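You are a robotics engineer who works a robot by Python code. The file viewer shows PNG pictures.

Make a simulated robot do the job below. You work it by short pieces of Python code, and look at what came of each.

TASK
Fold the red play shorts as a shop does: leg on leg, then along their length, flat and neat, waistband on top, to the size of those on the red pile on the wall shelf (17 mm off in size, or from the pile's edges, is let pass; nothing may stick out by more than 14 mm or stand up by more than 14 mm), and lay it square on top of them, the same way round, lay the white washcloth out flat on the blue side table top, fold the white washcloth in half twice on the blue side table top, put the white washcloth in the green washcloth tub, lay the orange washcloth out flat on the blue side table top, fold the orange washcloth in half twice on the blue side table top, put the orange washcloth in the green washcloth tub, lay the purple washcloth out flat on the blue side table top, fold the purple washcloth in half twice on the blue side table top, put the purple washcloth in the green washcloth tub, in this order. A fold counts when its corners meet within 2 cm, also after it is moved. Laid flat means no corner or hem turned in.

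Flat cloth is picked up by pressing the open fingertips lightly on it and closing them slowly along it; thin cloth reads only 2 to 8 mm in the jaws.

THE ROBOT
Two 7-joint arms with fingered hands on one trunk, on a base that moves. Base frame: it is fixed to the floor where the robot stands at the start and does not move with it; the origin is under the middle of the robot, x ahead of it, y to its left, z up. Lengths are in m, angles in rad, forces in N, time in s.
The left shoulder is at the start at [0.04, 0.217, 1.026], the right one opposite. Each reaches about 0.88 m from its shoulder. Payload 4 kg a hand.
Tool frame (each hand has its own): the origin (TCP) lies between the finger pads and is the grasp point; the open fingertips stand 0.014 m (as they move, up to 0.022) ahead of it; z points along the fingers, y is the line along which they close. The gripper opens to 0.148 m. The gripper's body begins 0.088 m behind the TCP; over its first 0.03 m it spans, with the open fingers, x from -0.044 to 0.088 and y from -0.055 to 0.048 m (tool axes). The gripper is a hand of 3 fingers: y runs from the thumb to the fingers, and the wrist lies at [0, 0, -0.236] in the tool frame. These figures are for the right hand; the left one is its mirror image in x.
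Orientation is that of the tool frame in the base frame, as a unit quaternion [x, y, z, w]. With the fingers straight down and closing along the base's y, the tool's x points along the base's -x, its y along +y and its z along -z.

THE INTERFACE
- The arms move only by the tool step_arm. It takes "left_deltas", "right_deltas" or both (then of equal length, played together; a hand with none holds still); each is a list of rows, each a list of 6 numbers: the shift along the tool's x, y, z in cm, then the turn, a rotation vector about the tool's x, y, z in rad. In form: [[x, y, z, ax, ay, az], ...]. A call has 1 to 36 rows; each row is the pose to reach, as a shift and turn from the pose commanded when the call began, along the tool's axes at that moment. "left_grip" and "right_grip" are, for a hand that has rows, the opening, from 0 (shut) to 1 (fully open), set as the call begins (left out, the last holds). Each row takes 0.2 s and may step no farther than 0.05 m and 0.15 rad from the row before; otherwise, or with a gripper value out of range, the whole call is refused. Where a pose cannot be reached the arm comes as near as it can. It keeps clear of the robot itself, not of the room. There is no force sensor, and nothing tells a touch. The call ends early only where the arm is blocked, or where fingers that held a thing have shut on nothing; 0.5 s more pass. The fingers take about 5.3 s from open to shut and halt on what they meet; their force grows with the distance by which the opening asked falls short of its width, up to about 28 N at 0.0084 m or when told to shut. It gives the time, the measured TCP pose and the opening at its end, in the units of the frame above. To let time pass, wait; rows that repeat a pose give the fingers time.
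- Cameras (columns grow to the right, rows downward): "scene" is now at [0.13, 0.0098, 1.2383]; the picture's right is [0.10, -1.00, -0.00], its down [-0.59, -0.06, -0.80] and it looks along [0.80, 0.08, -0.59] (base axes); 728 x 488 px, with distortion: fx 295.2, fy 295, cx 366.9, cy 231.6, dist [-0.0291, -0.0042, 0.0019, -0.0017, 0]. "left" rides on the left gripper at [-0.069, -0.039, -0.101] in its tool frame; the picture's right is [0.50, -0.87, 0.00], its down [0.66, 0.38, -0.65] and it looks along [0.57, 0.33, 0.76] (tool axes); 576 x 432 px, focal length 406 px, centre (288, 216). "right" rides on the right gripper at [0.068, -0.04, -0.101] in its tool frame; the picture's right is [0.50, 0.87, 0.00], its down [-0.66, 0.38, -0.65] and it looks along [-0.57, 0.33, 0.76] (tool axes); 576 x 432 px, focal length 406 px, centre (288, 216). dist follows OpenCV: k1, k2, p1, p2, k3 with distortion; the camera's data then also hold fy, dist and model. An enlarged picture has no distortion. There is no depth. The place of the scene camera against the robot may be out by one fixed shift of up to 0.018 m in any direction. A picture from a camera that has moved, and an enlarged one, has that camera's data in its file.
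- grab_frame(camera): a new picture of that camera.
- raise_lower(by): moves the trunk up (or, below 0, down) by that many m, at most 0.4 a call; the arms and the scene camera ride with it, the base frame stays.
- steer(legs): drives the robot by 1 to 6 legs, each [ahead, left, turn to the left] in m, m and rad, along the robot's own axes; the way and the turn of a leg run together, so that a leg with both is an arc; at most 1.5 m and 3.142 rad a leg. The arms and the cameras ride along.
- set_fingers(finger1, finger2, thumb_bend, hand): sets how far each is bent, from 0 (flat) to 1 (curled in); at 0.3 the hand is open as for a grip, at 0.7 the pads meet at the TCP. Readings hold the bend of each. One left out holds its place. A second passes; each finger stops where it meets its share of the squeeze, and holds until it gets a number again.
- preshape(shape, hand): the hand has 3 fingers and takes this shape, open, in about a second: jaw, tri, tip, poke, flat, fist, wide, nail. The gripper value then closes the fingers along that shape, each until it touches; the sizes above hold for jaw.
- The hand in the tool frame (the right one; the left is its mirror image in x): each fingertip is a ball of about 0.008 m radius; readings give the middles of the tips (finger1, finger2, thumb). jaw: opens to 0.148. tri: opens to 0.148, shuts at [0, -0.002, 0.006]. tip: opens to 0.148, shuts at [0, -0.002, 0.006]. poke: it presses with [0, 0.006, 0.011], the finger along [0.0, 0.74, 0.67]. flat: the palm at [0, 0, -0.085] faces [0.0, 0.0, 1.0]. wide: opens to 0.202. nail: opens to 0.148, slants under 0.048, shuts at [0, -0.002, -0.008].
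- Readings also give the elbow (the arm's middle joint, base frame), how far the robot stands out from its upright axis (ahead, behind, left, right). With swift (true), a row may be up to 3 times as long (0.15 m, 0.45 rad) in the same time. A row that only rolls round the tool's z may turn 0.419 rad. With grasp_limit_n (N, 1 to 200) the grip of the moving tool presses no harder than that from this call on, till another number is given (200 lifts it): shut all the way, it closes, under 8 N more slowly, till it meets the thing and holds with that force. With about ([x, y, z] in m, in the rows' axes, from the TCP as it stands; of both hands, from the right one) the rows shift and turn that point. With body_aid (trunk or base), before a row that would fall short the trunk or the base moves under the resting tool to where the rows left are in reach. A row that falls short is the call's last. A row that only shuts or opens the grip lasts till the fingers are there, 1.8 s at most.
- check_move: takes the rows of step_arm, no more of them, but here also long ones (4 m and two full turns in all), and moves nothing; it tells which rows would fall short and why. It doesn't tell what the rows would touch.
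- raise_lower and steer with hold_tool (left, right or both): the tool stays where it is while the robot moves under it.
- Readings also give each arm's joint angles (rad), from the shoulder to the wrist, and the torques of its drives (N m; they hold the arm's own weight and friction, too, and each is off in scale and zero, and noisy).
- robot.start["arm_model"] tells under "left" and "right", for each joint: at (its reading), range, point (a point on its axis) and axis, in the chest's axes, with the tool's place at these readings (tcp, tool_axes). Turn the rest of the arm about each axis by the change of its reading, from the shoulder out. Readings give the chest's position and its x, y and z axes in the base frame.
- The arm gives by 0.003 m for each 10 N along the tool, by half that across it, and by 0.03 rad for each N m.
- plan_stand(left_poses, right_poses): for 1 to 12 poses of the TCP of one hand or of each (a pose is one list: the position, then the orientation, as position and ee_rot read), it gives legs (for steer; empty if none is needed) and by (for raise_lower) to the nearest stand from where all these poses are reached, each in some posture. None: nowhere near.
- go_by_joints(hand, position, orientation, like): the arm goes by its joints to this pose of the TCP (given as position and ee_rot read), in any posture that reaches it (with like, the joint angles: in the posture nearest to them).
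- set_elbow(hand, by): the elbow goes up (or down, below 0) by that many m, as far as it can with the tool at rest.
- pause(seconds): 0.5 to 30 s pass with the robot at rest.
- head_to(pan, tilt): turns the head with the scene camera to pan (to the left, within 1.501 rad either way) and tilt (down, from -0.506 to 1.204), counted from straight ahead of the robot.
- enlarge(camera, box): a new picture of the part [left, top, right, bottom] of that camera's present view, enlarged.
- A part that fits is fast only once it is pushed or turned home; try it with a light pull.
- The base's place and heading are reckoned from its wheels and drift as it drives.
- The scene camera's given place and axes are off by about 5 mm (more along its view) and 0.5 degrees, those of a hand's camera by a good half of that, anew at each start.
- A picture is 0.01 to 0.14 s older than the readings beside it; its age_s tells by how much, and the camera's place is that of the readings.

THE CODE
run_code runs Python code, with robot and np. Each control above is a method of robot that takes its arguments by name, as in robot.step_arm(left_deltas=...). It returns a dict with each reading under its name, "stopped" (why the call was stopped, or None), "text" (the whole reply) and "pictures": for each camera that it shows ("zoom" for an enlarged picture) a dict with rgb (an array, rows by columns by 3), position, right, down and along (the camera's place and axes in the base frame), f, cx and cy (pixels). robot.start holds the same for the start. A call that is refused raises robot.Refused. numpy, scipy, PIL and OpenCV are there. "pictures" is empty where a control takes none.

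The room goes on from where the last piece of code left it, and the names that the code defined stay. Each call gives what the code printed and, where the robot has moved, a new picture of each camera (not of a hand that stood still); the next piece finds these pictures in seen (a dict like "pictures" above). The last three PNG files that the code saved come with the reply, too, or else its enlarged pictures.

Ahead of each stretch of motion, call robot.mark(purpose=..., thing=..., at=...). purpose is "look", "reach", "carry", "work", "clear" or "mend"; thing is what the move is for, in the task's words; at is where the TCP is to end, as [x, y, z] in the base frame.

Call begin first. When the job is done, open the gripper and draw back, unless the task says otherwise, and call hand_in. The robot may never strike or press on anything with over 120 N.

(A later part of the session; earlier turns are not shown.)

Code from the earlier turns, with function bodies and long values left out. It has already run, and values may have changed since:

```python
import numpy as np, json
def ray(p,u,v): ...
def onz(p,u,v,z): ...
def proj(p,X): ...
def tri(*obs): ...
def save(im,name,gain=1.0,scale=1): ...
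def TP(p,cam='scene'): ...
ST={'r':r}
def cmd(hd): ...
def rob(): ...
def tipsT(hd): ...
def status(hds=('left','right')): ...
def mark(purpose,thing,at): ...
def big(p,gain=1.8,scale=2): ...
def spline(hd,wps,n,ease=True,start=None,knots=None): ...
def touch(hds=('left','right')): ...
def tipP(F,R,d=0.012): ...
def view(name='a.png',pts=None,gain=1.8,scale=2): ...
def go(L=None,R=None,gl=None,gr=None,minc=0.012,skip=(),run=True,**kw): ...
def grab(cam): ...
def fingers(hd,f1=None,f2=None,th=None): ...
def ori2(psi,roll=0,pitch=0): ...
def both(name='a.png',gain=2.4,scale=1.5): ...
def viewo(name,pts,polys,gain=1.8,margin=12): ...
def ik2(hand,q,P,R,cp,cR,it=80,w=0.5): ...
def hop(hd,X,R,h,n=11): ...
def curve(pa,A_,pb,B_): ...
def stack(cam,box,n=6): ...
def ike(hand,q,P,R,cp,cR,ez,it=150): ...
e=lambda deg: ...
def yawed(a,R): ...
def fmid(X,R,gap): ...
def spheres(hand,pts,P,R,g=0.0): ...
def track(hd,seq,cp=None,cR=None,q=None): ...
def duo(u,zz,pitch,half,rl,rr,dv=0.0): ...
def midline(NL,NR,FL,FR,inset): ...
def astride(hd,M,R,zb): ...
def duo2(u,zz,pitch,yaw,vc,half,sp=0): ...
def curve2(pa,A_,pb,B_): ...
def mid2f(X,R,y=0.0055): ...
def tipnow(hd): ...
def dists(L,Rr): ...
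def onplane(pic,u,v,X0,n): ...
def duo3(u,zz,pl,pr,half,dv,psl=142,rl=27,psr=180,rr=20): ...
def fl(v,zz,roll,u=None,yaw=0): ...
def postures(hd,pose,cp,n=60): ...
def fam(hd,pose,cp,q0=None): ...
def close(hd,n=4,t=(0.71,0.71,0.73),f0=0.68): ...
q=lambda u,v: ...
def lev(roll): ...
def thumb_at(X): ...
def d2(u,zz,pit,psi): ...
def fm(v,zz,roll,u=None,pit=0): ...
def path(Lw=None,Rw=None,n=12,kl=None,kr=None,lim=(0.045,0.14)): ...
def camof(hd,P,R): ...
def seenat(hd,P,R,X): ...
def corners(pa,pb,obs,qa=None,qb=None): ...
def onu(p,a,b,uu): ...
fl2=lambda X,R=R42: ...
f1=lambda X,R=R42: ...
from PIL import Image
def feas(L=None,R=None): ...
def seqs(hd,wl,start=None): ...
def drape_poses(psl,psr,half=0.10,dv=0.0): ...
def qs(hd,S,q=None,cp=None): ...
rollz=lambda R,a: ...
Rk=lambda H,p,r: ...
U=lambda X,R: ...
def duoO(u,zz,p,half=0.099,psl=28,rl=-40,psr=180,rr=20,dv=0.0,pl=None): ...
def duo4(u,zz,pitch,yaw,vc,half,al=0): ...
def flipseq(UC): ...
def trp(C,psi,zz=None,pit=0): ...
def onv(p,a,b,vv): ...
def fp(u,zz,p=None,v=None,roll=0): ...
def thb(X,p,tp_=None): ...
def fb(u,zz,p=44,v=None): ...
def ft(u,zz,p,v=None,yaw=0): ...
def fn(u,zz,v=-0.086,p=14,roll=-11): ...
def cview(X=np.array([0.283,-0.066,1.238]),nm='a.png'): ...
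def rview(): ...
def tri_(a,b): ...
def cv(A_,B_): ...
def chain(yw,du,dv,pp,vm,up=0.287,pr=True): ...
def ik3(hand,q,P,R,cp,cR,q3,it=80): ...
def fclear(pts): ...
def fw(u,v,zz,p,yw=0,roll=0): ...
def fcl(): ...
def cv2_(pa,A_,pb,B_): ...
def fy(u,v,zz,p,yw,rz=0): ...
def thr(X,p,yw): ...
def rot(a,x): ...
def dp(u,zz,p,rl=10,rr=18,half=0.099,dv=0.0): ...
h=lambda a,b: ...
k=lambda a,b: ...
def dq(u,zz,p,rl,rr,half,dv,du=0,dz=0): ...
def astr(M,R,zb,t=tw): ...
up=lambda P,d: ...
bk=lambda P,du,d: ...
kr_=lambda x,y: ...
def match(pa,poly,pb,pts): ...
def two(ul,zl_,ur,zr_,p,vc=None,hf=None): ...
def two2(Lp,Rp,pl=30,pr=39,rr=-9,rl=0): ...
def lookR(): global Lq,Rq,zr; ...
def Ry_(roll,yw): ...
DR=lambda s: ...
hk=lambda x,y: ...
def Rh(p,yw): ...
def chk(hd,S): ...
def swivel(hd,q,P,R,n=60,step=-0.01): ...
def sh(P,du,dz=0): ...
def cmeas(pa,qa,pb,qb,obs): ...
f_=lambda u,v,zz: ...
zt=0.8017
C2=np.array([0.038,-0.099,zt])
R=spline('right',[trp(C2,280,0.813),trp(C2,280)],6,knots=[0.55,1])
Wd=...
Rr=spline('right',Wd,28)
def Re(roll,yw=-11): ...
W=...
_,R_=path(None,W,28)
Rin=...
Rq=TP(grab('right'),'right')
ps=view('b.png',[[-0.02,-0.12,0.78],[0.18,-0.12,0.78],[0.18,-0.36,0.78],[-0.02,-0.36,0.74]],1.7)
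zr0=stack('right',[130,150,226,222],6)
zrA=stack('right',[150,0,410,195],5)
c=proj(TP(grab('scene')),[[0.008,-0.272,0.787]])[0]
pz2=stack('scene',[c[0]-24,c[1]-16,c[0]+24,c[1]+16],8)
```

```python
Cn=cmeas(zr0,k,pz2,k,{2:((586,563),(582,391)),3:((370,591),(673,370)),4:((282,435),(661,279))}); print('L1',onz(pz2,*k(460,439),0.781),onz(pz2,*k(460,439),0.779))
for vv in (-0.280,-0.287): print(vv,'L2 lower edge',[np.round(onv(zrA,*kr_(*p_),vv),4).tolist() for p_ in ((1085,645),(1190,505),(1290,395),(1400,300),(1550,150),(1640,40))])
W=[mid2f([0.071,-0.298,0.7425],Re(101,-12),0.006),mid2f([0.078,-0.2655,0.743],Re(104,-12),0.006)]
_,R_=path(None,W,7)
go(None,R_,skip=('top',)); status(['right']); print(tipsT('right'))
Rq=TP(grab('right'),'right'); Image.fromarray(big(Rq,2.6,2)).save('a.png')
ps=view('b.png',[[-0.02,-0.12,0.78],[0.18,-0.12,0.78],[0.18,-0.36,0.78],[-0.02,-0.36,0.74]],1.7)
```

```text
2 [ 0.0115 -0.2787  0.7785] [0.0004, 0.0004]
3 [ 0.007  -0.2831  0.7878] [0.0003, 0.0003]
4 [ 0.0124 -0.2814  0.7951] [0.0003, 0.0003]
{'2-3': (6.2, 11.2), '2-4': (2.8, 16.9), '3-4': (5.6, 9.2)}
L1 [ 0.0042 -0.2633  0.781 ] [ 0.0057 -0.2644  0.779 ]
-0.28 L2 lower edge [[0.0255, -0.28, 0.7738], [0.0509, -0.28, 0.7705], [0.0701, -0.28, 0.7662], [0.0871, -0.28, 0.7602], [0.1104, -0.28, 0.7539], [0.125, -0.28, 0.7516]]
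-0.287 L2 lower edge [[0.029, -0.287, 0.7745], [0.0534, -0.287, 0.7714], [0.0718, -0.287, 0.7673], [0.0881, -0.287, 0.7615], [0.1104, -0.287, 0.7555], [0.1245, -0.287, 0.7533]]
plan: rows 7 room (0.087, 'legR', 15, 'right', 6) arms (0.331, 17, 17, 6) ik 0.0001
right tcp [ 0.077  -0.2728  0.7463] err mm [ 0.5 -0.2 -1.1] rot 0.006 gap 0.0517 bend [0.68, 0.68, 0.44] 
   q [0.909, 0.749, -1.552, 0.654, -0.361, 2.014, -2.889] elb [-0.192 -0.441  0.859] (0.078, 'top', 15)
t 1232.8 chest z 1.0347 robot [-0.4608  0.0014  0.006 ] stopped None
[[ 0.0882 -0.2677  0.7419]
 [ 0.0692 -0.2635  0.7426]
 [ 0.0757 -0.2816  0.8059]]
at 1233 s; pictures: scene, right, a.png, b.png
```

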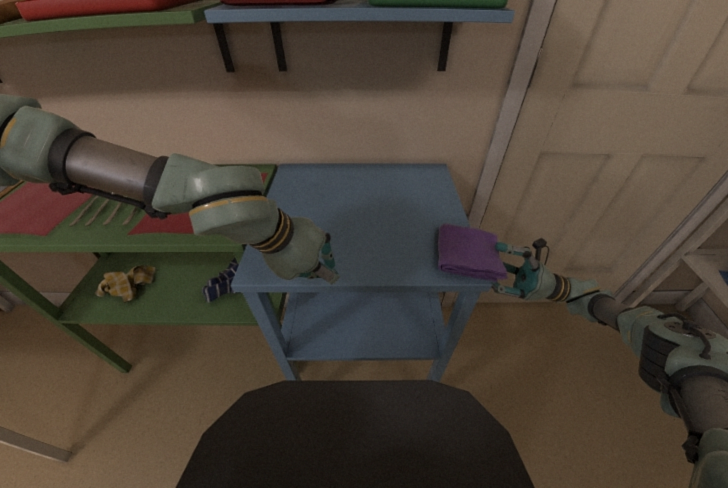

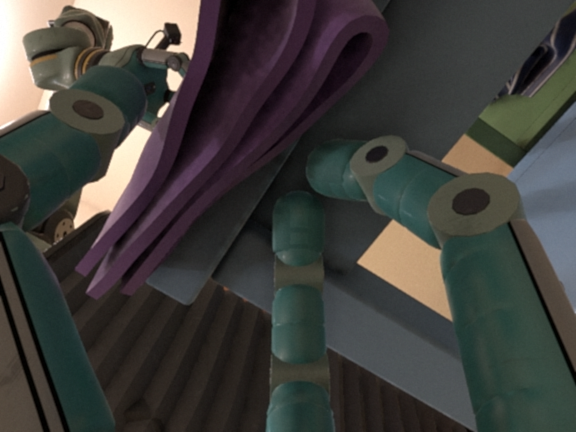

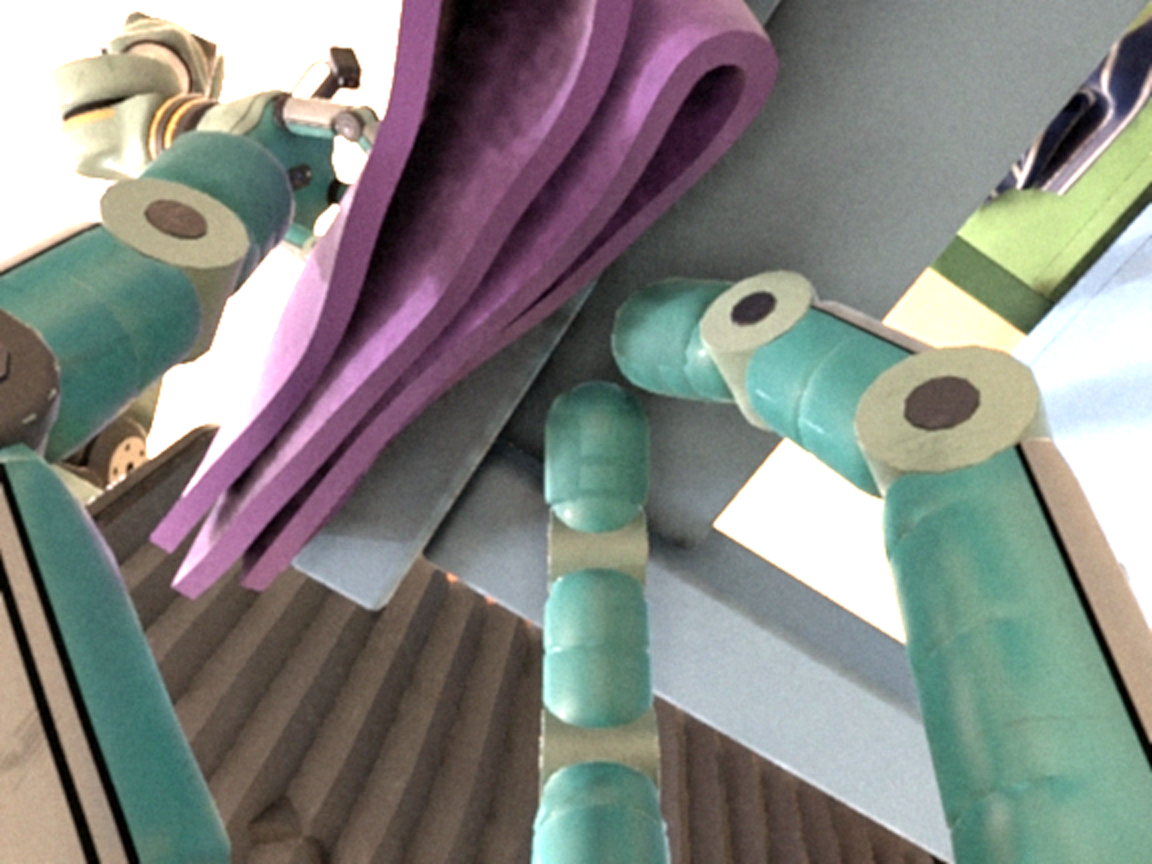

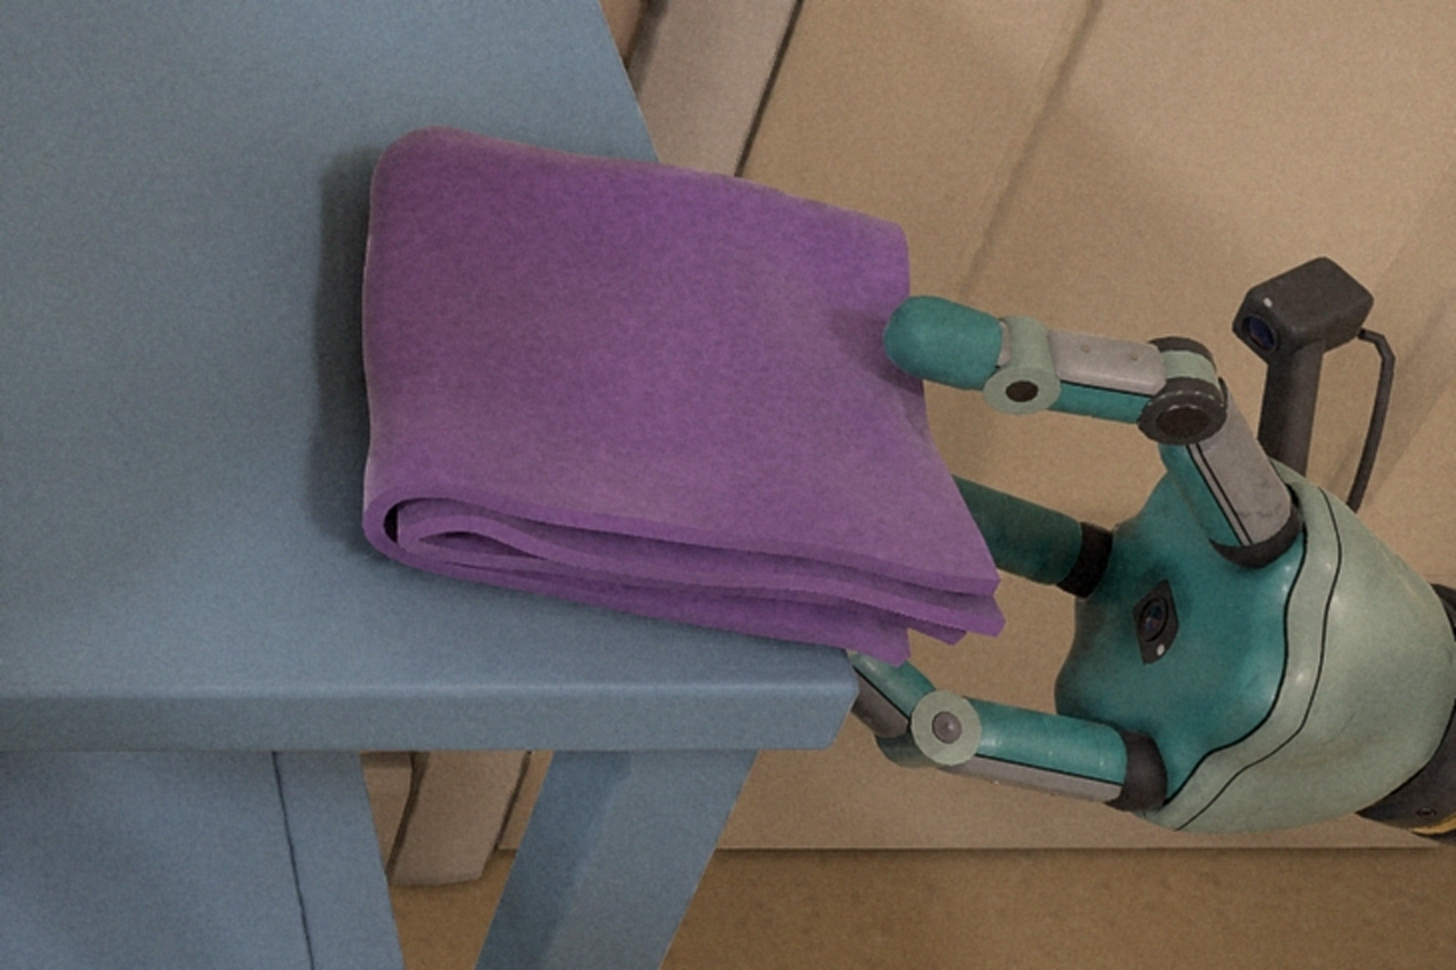

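```python
for dz in (0,0.1):
  for yw in (-12,-18,-25):
    out=[]
    for rl in (112,120,128,136):
        S=spline('right',[mid2f([0.078,-0.2645,0.76+dz],Re(rl,yw),0.006)],10); r_=chk('right',S)
        out.append(r_ if r_=='ok' else r_[r_.find('('):][9:36])
    print(dz,yw,out)
zrB=stack('right',[130,0,410,210],5); save(np.concatenate([big(zrA,3,1.5),big(zrB,3.4,1.5)],1),'a.png')
print(zrB['position'])
```

```text
0 -12 ['ok', 'ok', 'oint 7 at its end (1 is at ', 'oint 7 at its end (1 is at ']
0 -18 ['ok', 'ok', 'ok', 'oint 7 at its end (1 is at ']
0 -25 ['ok', 'ok', 'ok', 'ok']
0.1 -12 ['ok', 'ok', 'ok', 'ok']
0.1 -18 ['ok', 'ok', 'ok', 'ok']
0.1 -25 ['ok', 'ok', 'ok', 'ok']
[ 0.1201 -0.3941  0.7627]
at 1233 s; pictures: scene, a.png
```

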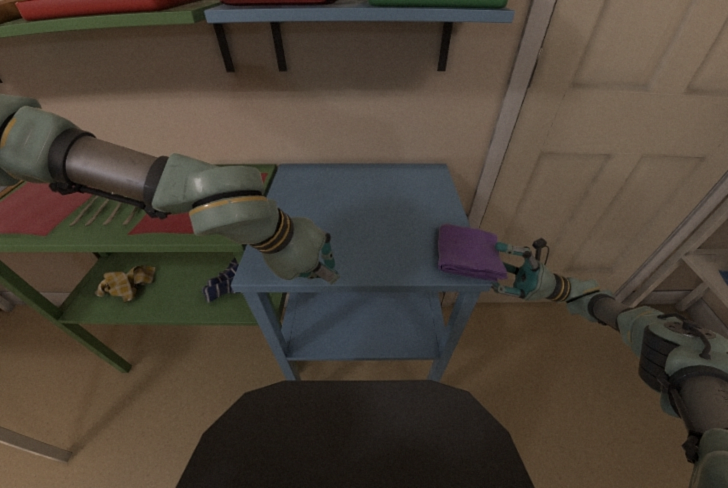

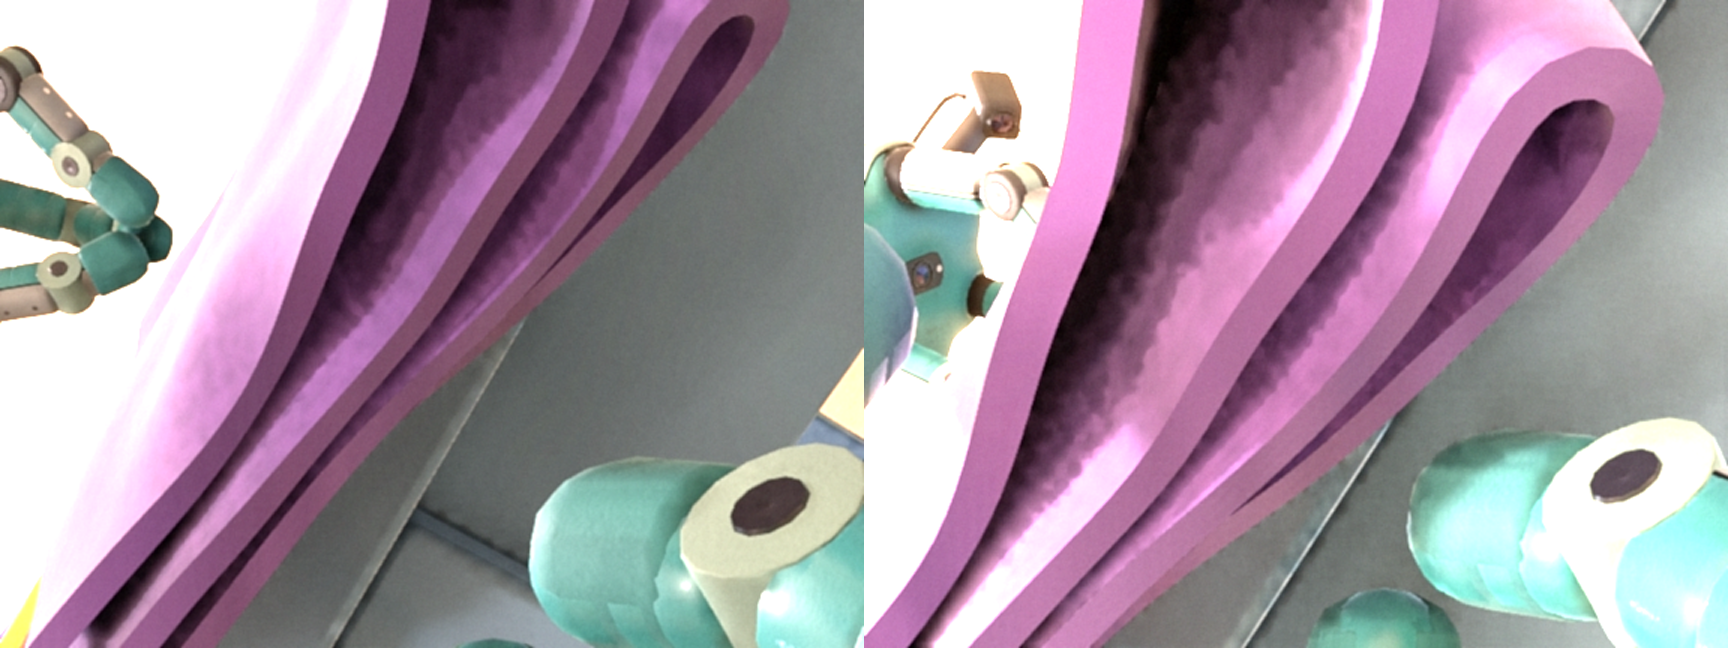

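```python
def curvem(pa,A_,pb,B_):
    Bd=np.vstack([np.linspace(p,q,60) for p,q in zip(B_[:-1],B_[1:])]); out=[]
    for a in A_:
        o1,d1=ray(pa,*k(*a))
        def er(b):
            o2,d2=ray(pb,*k(*b)); n=np.cross(d1,d2); return abs((o2-o1)@n)/np.linalg.norm(n)
        b=min(Bd,key=er); out.append(np.round(tri((pa,*k(*a)),(pb,*k(*b)))[0],4).tolist())
    return out
print('L1',curvem(zrA,[(700,140),(620,225),(535,305),(470,360),(415,403)],zrB,[(795,125),(730,222),(640,320),(535,410),(440,480),(370,525),(330,555),(250,635)]))
print('L2',curvem(zrA,[(610,190),(540,275),(440,360),(330,470),(250,570)],zrB,[(680,95),(590,235),(510,355),(400,470),(300,565),(215,645)]))
print('L3',curvem(zrA,[(540,130),(460,260),(340,395),(250,500)],zrB,[(545,20),(500,160),(400,310),(300,465),(180,590),(125,645)]))
print('L4',curvem(zrA,[(360,160),(300,310),(250,410),(170,505)],zrB,[(248,20),(215,220),(150,400),(100,550),(40,630)]))
print('table lower edge',curvem(zrA,[(500,360),(410,510)],zrB,[(535,415),(378,645)]))
```

```text
L1 [[0.1122, -0.2685, 0.7505], [0.0988, -0.2687, 0.7536], [0.0856, -0.2741, 0.7589], [0.0767, -0.2799, 0.7636], [0.0669, -0.2735, 0.7659]]
L2 [[0.1027, -0.2874, 0.7606], [0.0907, -0.2869, 0.7626], [0.0733, -0.2725, 0.7657], [0.0519, -0.2695, 0.771], [0.0134, -0.2109, 0.7718]]
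L3 [[0.1039, -0.2834, 0.7703], [0.0872, -0.2842, 0.7712], [0.0638, -0.2764, 0.7753], [0.042, -0.2651, 0.7794]]
L4 [[0.0914, -0.2872, 0.7867], [0.073, -0.2853, 0.7851], [0.0581, -0.2821, 0.7848], [0.0346, -0.2608, 0.7892]]
table lower edge [[0.0723, -0.2477, 0.7542], [0.0389, -0.2238, 0.7517]]
at 1233 s; pictures: none, as the robot has not moved
```

```python
W=[mid2f([0.076,-0.2650,0.752],Re(112,-12),0.006),mid2f([0.075,-0.2646,0.7652],Re(117,-12),0.006)]
_,R_=path(None,W,6)
go(None,R_,skip=('top',)); touch(['right']); print(tipsT('right'))
fingers('right',0.685,0.685,0.56); print(tipsT('right'))
Rq=TP(grab('right'),'right'); Image.fromarray(big(Rq,2.6,2)).save('a.png')
ps=view('b.png',[[-0.02,-0.12,0.78],[0.18,-0.12,0.78],[0.18,-0.36,0.78],[-0.02,-0.36,0.74]],1.7)
```

```text
plan: rows 6 room (0.078, 'legR', 15, 'right', 5) arms (0.325, 17, 17, 4) ik 0.001
  right zc 0.7678 err [ 1.5 -0.6 -1.3] rot [0.002 0.002 0.003] tips z [0.7639 0.7645 0.8225] gap 0.0517 tq [18.26, 4.7, 4.87, 0.1, 0.84]
[[ 0.0861 -0.2671  0.7639]
 [ 0.0672 -0.2631  0.7645]
 [ 0.0705 -0.2949  0.8225]]
[[ 0.0863 -0.2668  0.7639]
 [ 0.0673 -0.2628  0.7645]
 [ 0.0728 -0.2826  0.7999]]
at 1235 s; pictures: scene, right, a.png, b.png
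```

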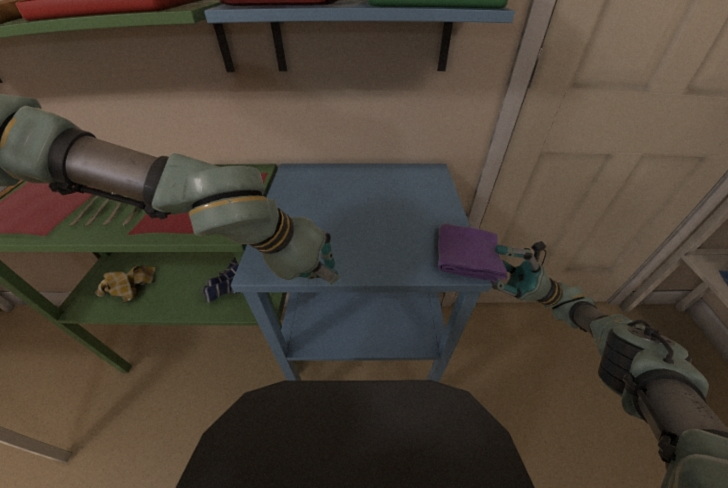

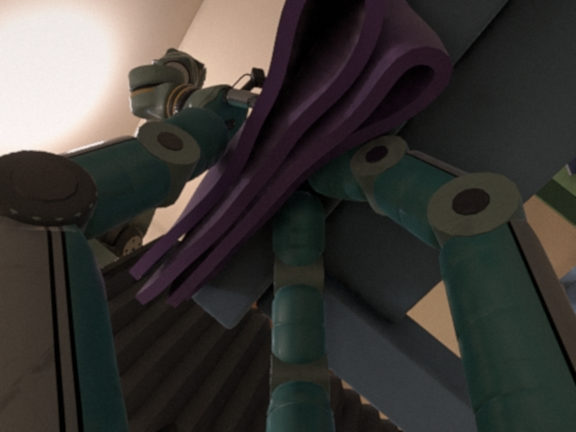

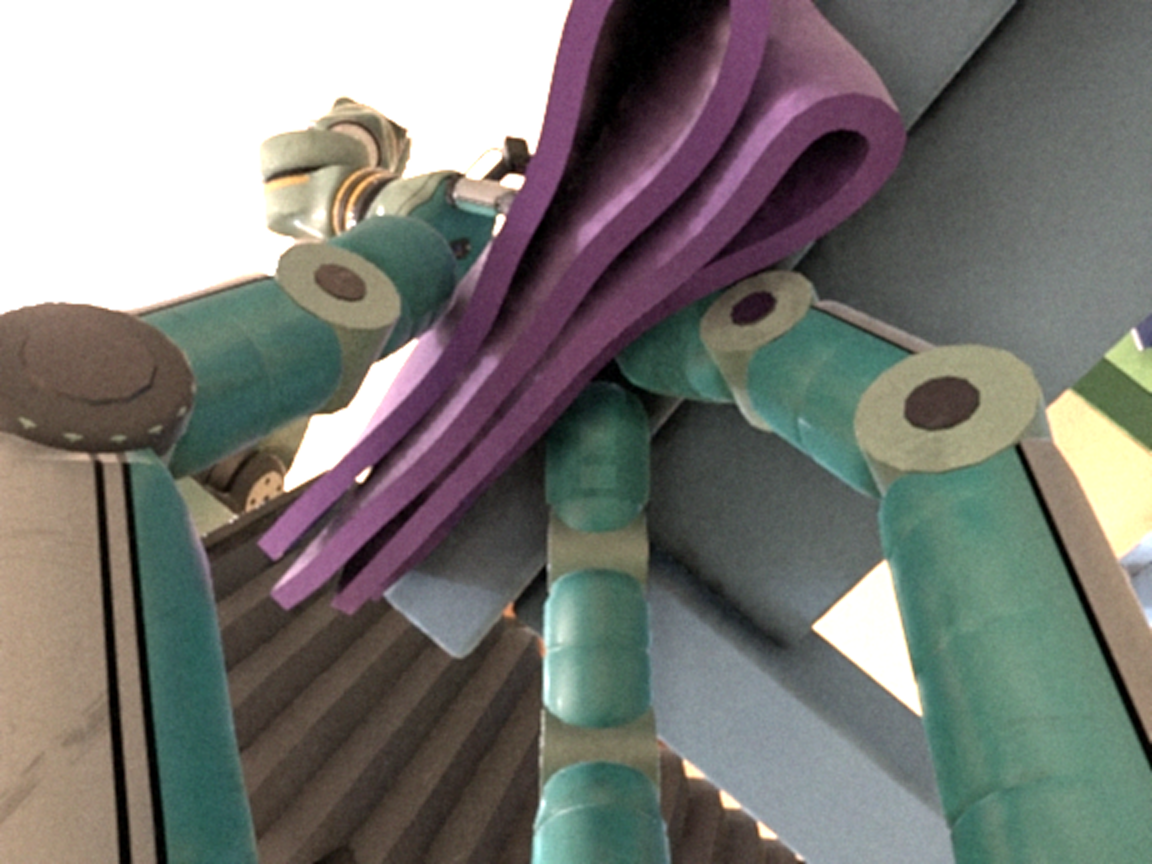

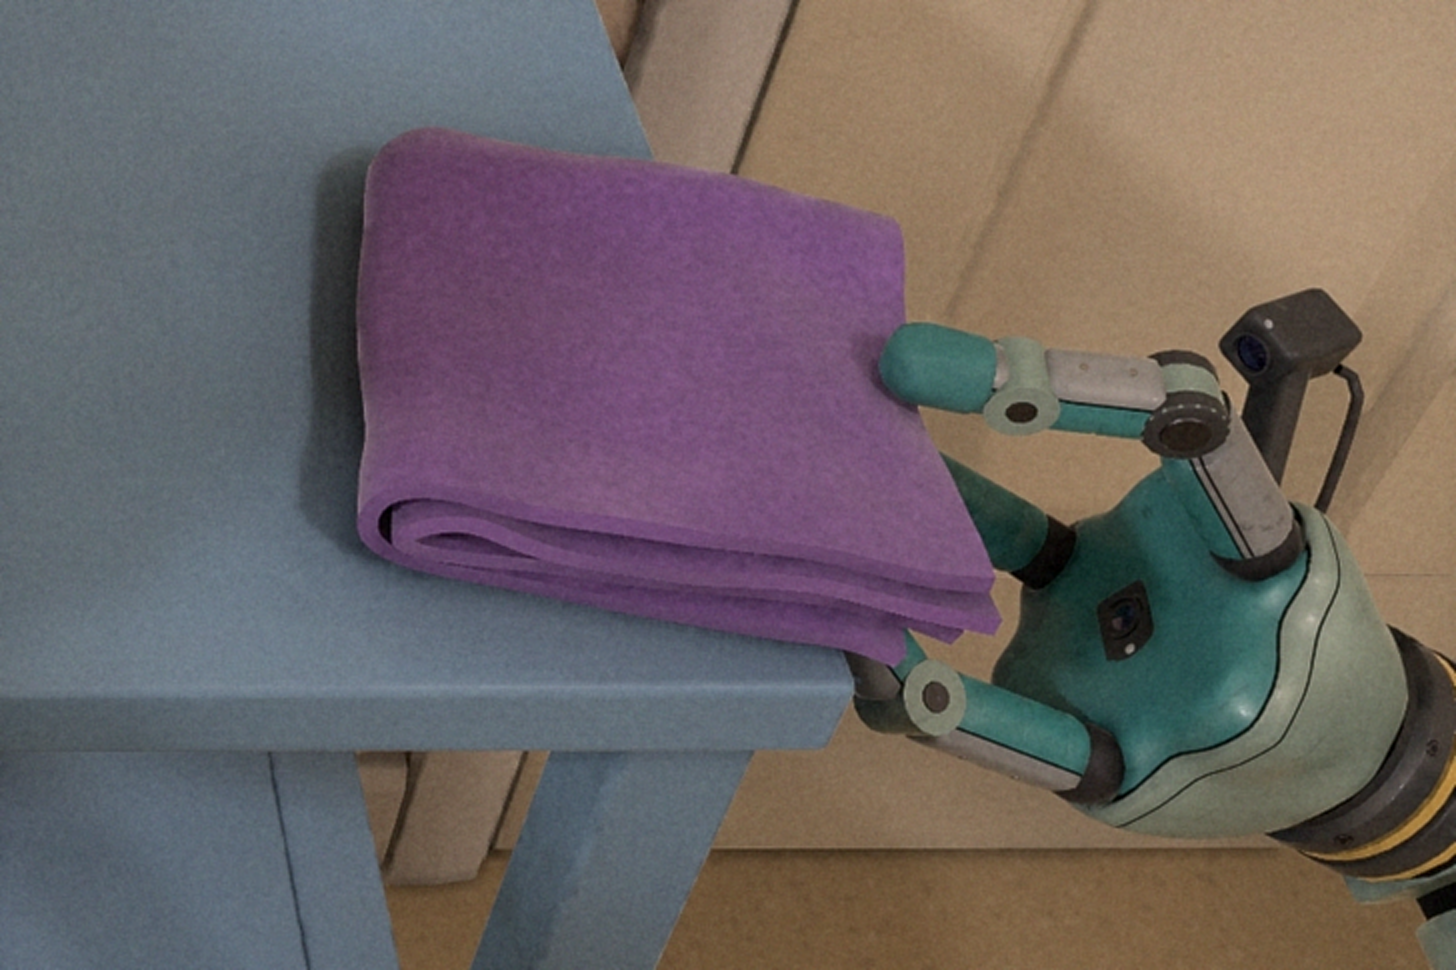

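```python
import inspect
status(); print(tipsT('right'))
both('a.png',2.0)
h=view('b.png',[[-0.05,-0.10,0.76],[0.2,-0.10,0.82],[0.2,-0.33,0.82],[-0.05,-0.33,0.74]],1.8)
import linecache
ks=sorted([k for k in linecache.cache if k.startswith('code')],key=lambda s:int(s[4:]))
print(ks[-5:])
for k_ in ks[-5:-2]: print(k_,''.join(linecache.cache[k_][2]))
```

```text
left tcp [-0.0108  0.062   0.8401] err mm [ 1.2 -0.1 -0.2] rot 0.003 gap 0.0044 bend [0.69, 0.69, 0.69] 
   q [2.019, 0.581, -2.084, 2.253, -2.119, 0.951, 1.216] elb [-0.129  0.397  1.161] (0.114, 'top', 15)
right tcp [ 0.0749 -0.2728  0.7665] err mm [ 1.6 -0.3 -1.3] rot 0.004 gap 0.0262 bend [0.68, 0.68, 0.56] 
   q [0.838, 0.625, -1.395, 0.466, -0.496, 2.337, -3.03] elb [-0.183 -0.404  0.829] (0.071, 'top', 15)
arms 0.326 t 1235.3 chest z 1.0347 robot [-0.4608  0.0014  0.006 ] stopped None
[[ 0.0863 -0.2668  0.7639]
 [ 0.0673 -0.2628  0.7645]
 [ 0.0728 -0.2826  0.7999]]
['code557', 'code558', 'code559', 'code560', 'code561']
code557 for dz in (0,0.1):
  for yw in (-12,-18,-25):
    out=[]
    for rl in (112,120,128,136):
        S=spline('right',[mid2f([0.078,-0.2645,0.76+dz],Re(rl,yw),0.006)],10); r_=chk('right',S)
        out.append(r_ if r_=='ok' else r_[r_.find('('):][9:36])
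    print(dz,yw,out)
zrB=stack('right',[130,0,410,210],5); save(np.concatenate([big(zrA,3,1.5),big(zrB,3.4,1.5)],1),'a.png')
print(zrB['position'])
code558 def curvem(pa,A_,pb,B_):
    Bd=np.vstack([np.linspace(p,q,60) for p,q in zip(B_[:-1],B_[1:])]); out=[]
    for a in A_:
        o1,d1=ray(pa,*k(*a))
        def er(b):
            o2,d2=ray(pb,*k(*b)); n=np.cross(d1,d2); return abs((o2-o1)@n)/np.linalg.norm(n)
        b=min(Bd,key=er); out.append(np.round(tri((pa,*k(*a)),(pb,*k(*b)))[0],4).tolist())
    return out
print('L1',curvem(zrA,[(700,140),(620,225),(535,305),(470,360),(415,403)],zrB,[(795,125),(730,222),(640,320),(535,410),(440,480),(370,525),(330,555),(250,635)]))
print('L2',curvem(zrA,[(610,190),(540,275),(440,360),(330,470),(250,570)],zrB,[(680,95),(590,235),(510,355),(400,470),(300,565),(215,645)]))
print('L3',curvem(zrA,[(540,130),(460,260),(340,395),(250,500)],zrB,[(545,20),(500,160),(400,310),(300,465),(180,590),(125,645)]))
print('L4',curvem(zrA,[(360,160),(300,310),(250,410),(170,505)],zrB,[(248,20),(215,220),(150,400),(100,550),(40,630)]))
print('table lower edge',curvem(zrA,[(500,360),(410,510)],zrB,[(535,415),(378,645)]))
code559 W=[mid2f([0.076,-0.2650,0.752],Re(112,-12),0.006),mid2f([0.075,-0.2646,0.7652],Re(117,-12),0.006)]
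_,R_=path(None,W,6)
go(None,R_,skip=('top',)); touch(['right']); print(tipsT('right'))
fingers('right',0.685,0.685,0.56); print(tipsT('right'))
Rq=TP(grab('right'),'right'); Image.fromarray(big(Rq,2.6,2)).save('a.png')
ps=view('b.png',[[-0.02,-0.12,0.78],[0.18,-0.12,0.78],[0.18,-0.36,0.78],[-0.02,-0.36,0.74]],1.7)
at 1235 s; pictures: a.png, b.png
```

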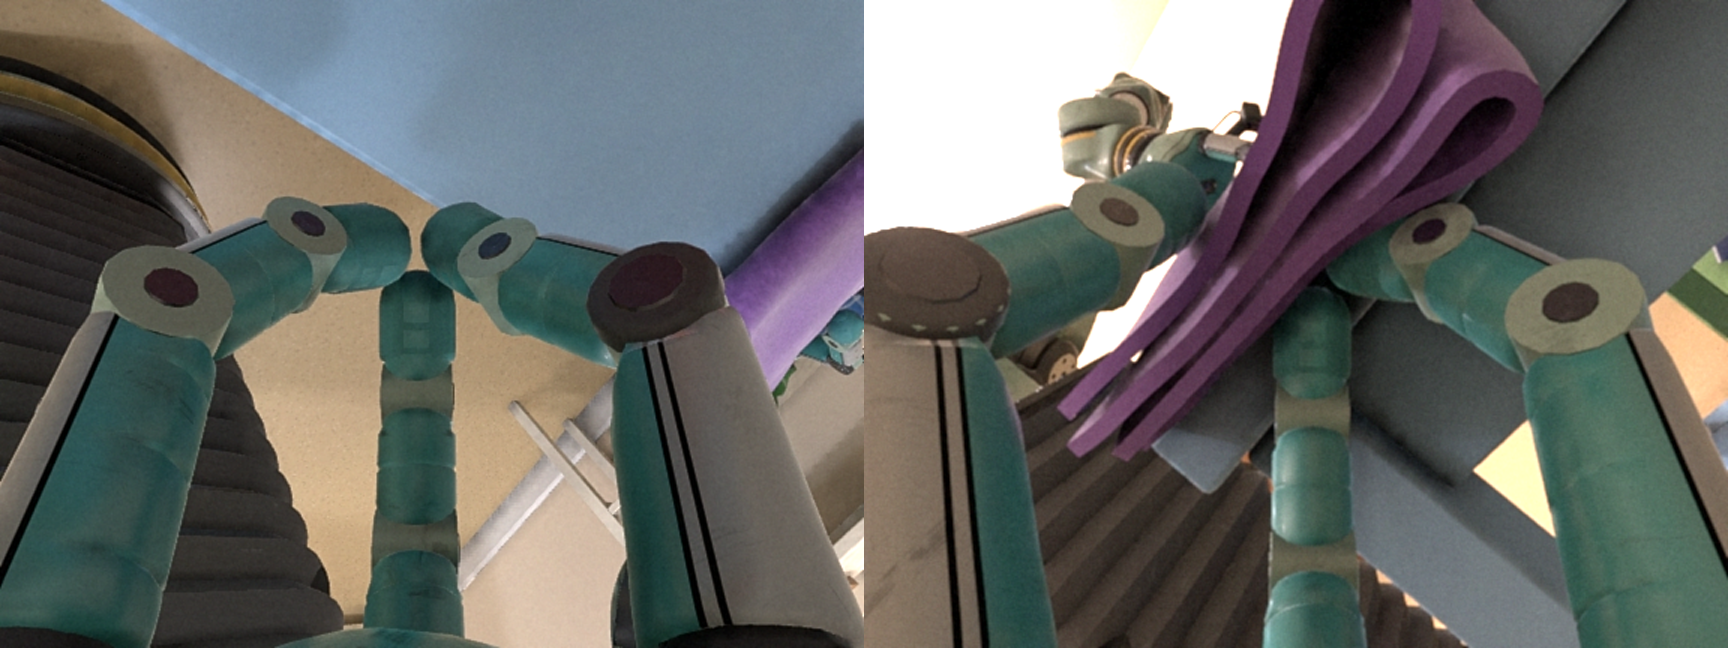

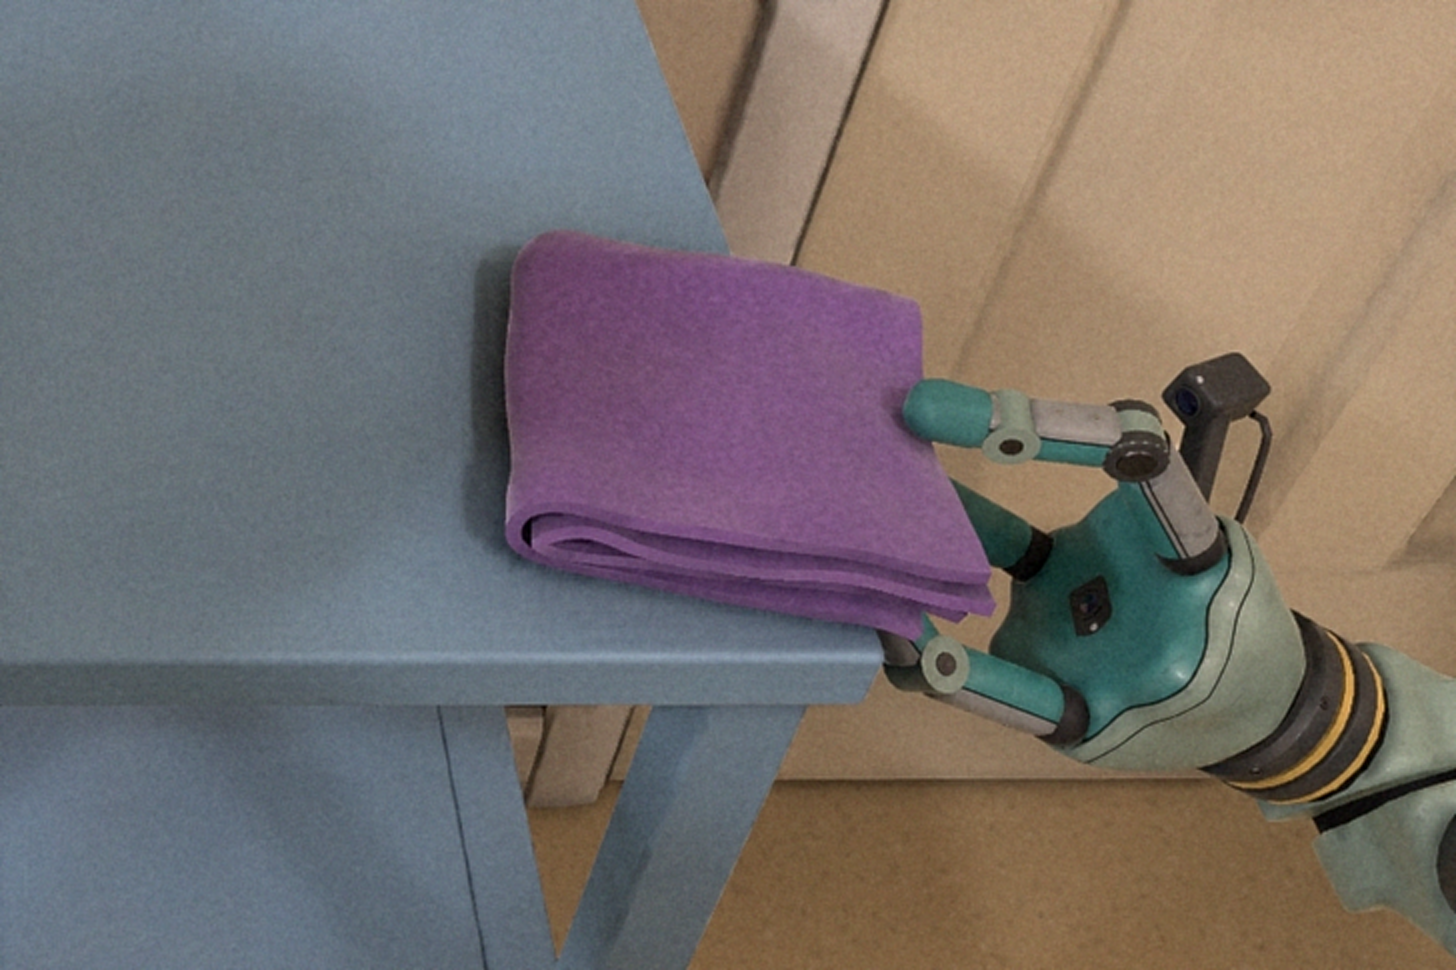

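```python
mark('reach','purple washcloth',cmd('right')[0])
r=fingers('right',0.70,0.70,0.73); print(r['right_finger_gap'],r['right_bend']); print(tipsT('right'))
Rq=TP(grab('right'),'right'); Image.fromarray(big(Rq,2.6,2)).save('a.png')
ps=view('b.png',[[-0.02,-0.12,0.78],[0.18,-0.12,0.78],[0.18,-0.36,0.78],[-0.02,-0.36,0.74]],1.7)
```

```text
0.0103 [0.68, 0.68, 0.68]
[[ 0.0841 -0.2651  0.7628]
 [ 0.0694 -0.2614  0.7637]
 [ 0.0747 -0.2732  0.785 ]]
at 1236 s; pictures: scene, right, a.png, b.png
```

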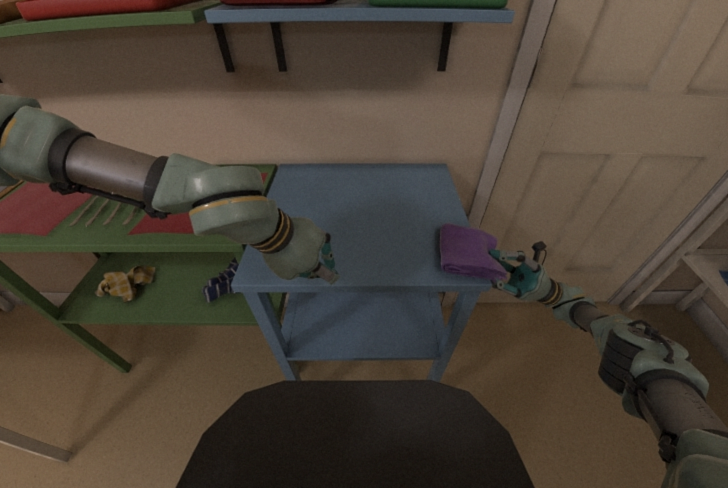

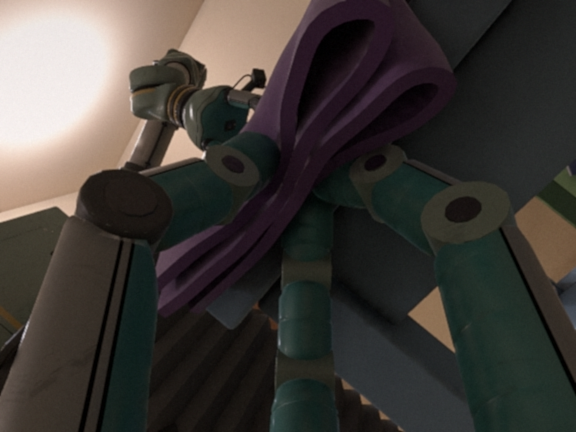

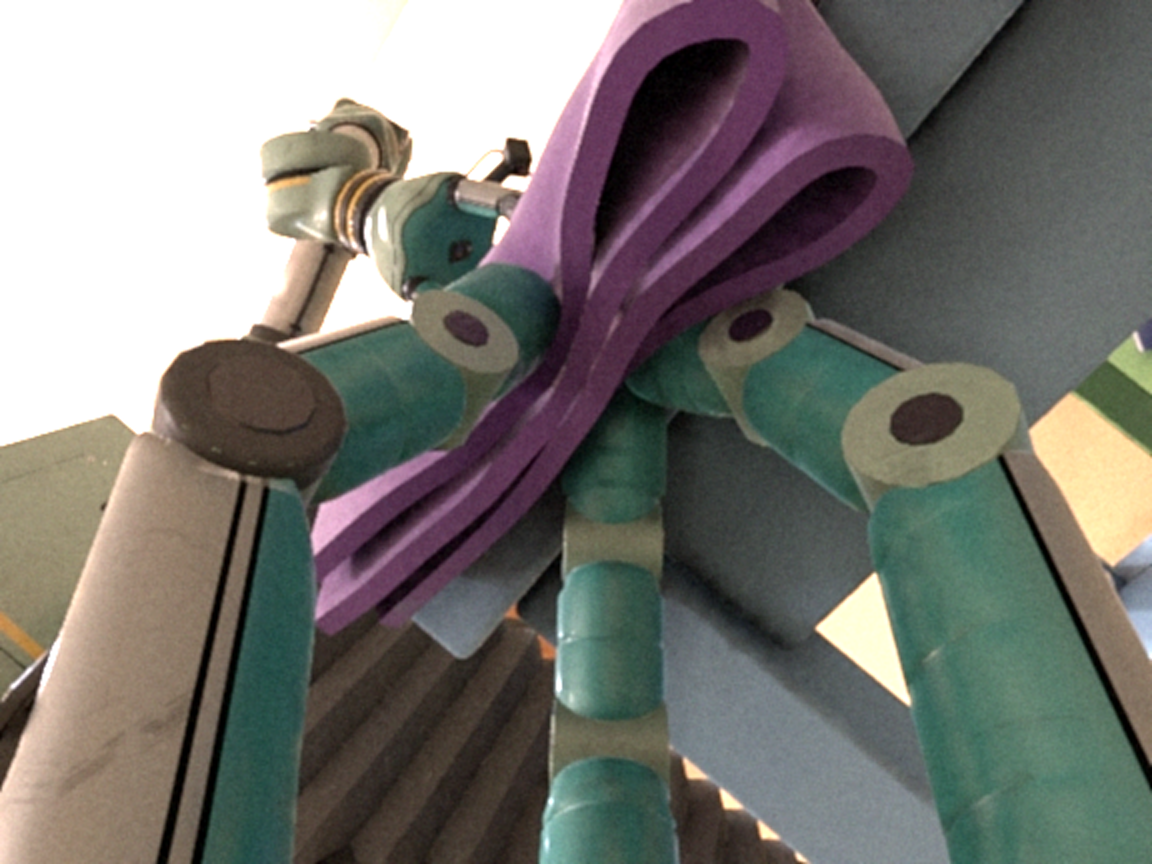

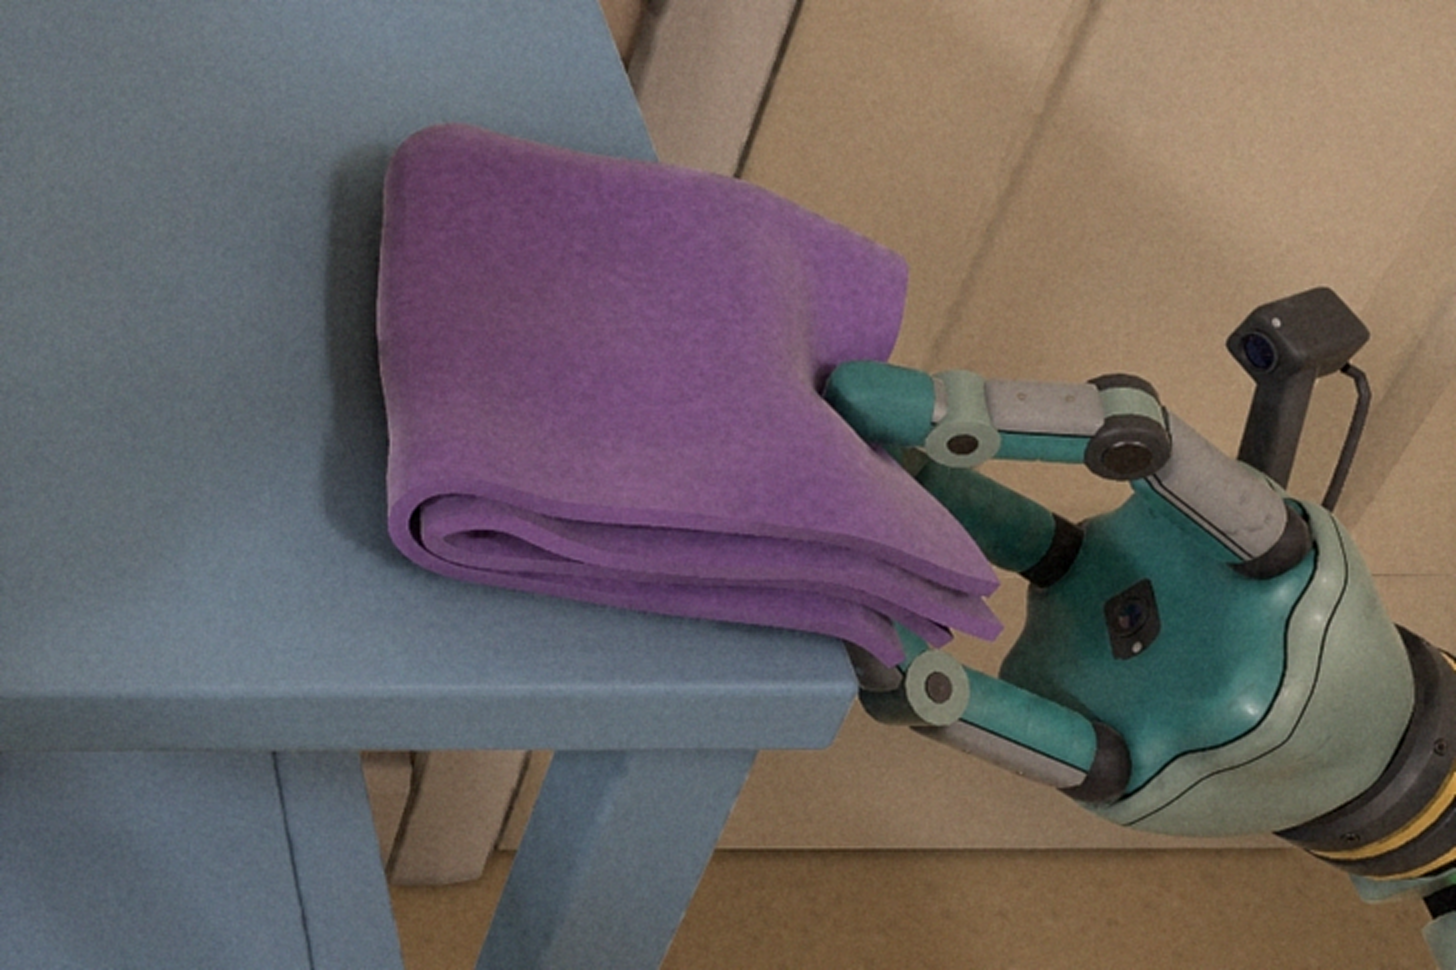

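```python
zr=stack('right',[220,100,400,260],5); save(big(zr,3.2,1.8),'a.png')
```

```text
at 1236 s; pictures: a.png
```

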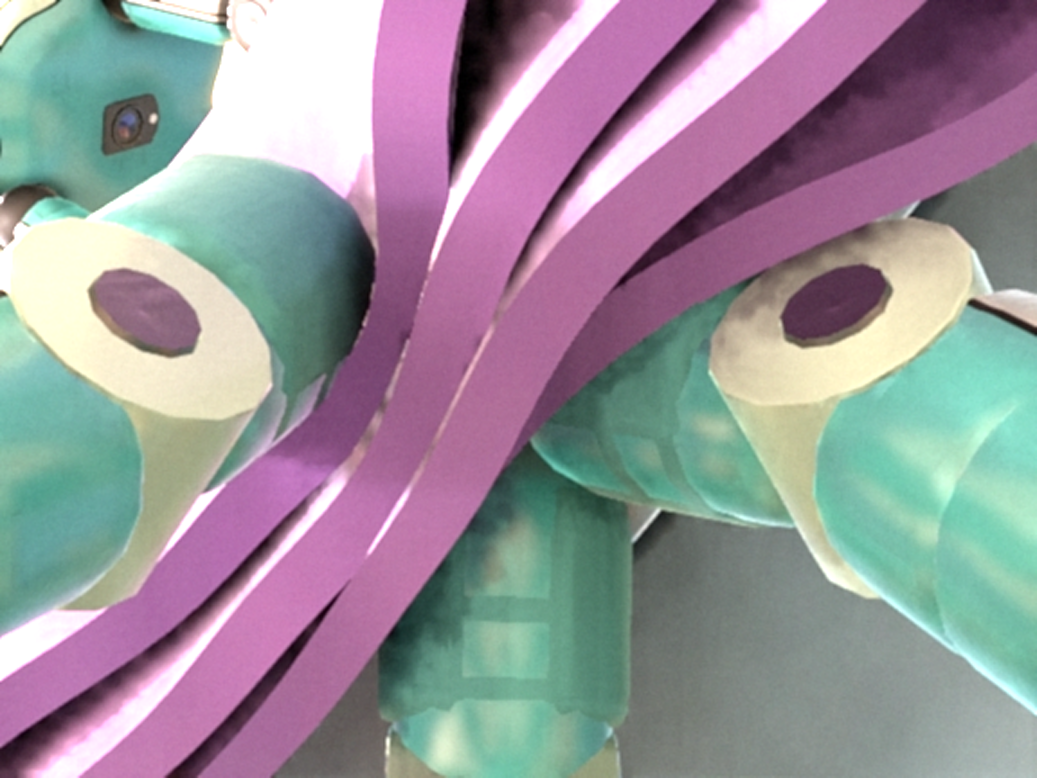

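```python
W=[mid2f([0.075,-0.268,0.785],Re(108,-12),0.006),mid2f([0.076,-0.263,0.82],Re(88,-12),0.006),mid2f([0.079,-0.240,0.862],Re(62,-12),0.006)]
W2=[mid2f([0.083,-0.205,0.90],Re(40,-14),0.006),mid2f([0.080,-0.185,0.945],Re(28,-25),0.006),mid2f([0.055,-0.16,0.99],Re(26,-58),0.006),mid2f([0.025,-0.135,1.03],Re(30,-90),0.006)]
S=spline('right',W+W2,34)
print(chk('right',S)); print(np.round(qs('right',S)[::4],2))
_,R_=path(None,W,12)
mark('carry','purple washcloth',[0.319,-0.12,1.268])
go(None,R_,skip=('top',)); touch(['right']); print(ST['r']['right_finger_gap'])
Rq=TP(grab('right'),'right'); Image.fromarray(big(Rq,2.6,2)).save('a.png')
ps=view('b.png',[[-0.02,-0.10,0.78],[0.18,-0.10,0.88],[0.18,-0.33,0.9],[-0.02,-0.33,0.78]],1.7)
```

```text
ok
[[ 0.83  0.65 -1.35  0.51 -0.5   2.27 -2.97  0.  ]
 [ 0.97  0.96 -1.41  1.05 -0.36  1.61 -2.56  0.  ]
 [ 1.25  1.1  -1.54  1.35 -0.53  1.24 -2.11  0.  ]
 [ 1.6   1.09 -1.72  1.55 -0.9   1.1  -1.58  0.  ]
 [ 1.92  0.94 -1.89  1.65 -1.24  1.17 -1.09  0.  ]
 [ 2.14  0.81 -1.99  1.73 -1.43  1.24 -0.57  0.  ]
 [ 2.28  0.76 -2.03  1.87 -1.57  1.23 -0.    0.  ]
 [ 2.39  0.67 -2.06  1.98 -1.7   1.29  0.52  0.  ]
 [ 2.48  0.56 -2.06  2.03 -1.77  1.4   0.94  0.  ]]
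plan: rows 12 room (0.08, 'legR', 15, 'right', 0) arms (0.286, 17, 17, 11) ik 0.0002
  right zc 0.8701 err [ 0.5  0.1 -0.2] rot [-0.001  0.007 -0.002] tips z [0.8567 0.858  0.8782] gap 0.0099 tq [17.59, 1.06, 9.76, 0.43, 0.97]
0.0099
at 1240 s; pictures: scene, right, a.png, b.png
```

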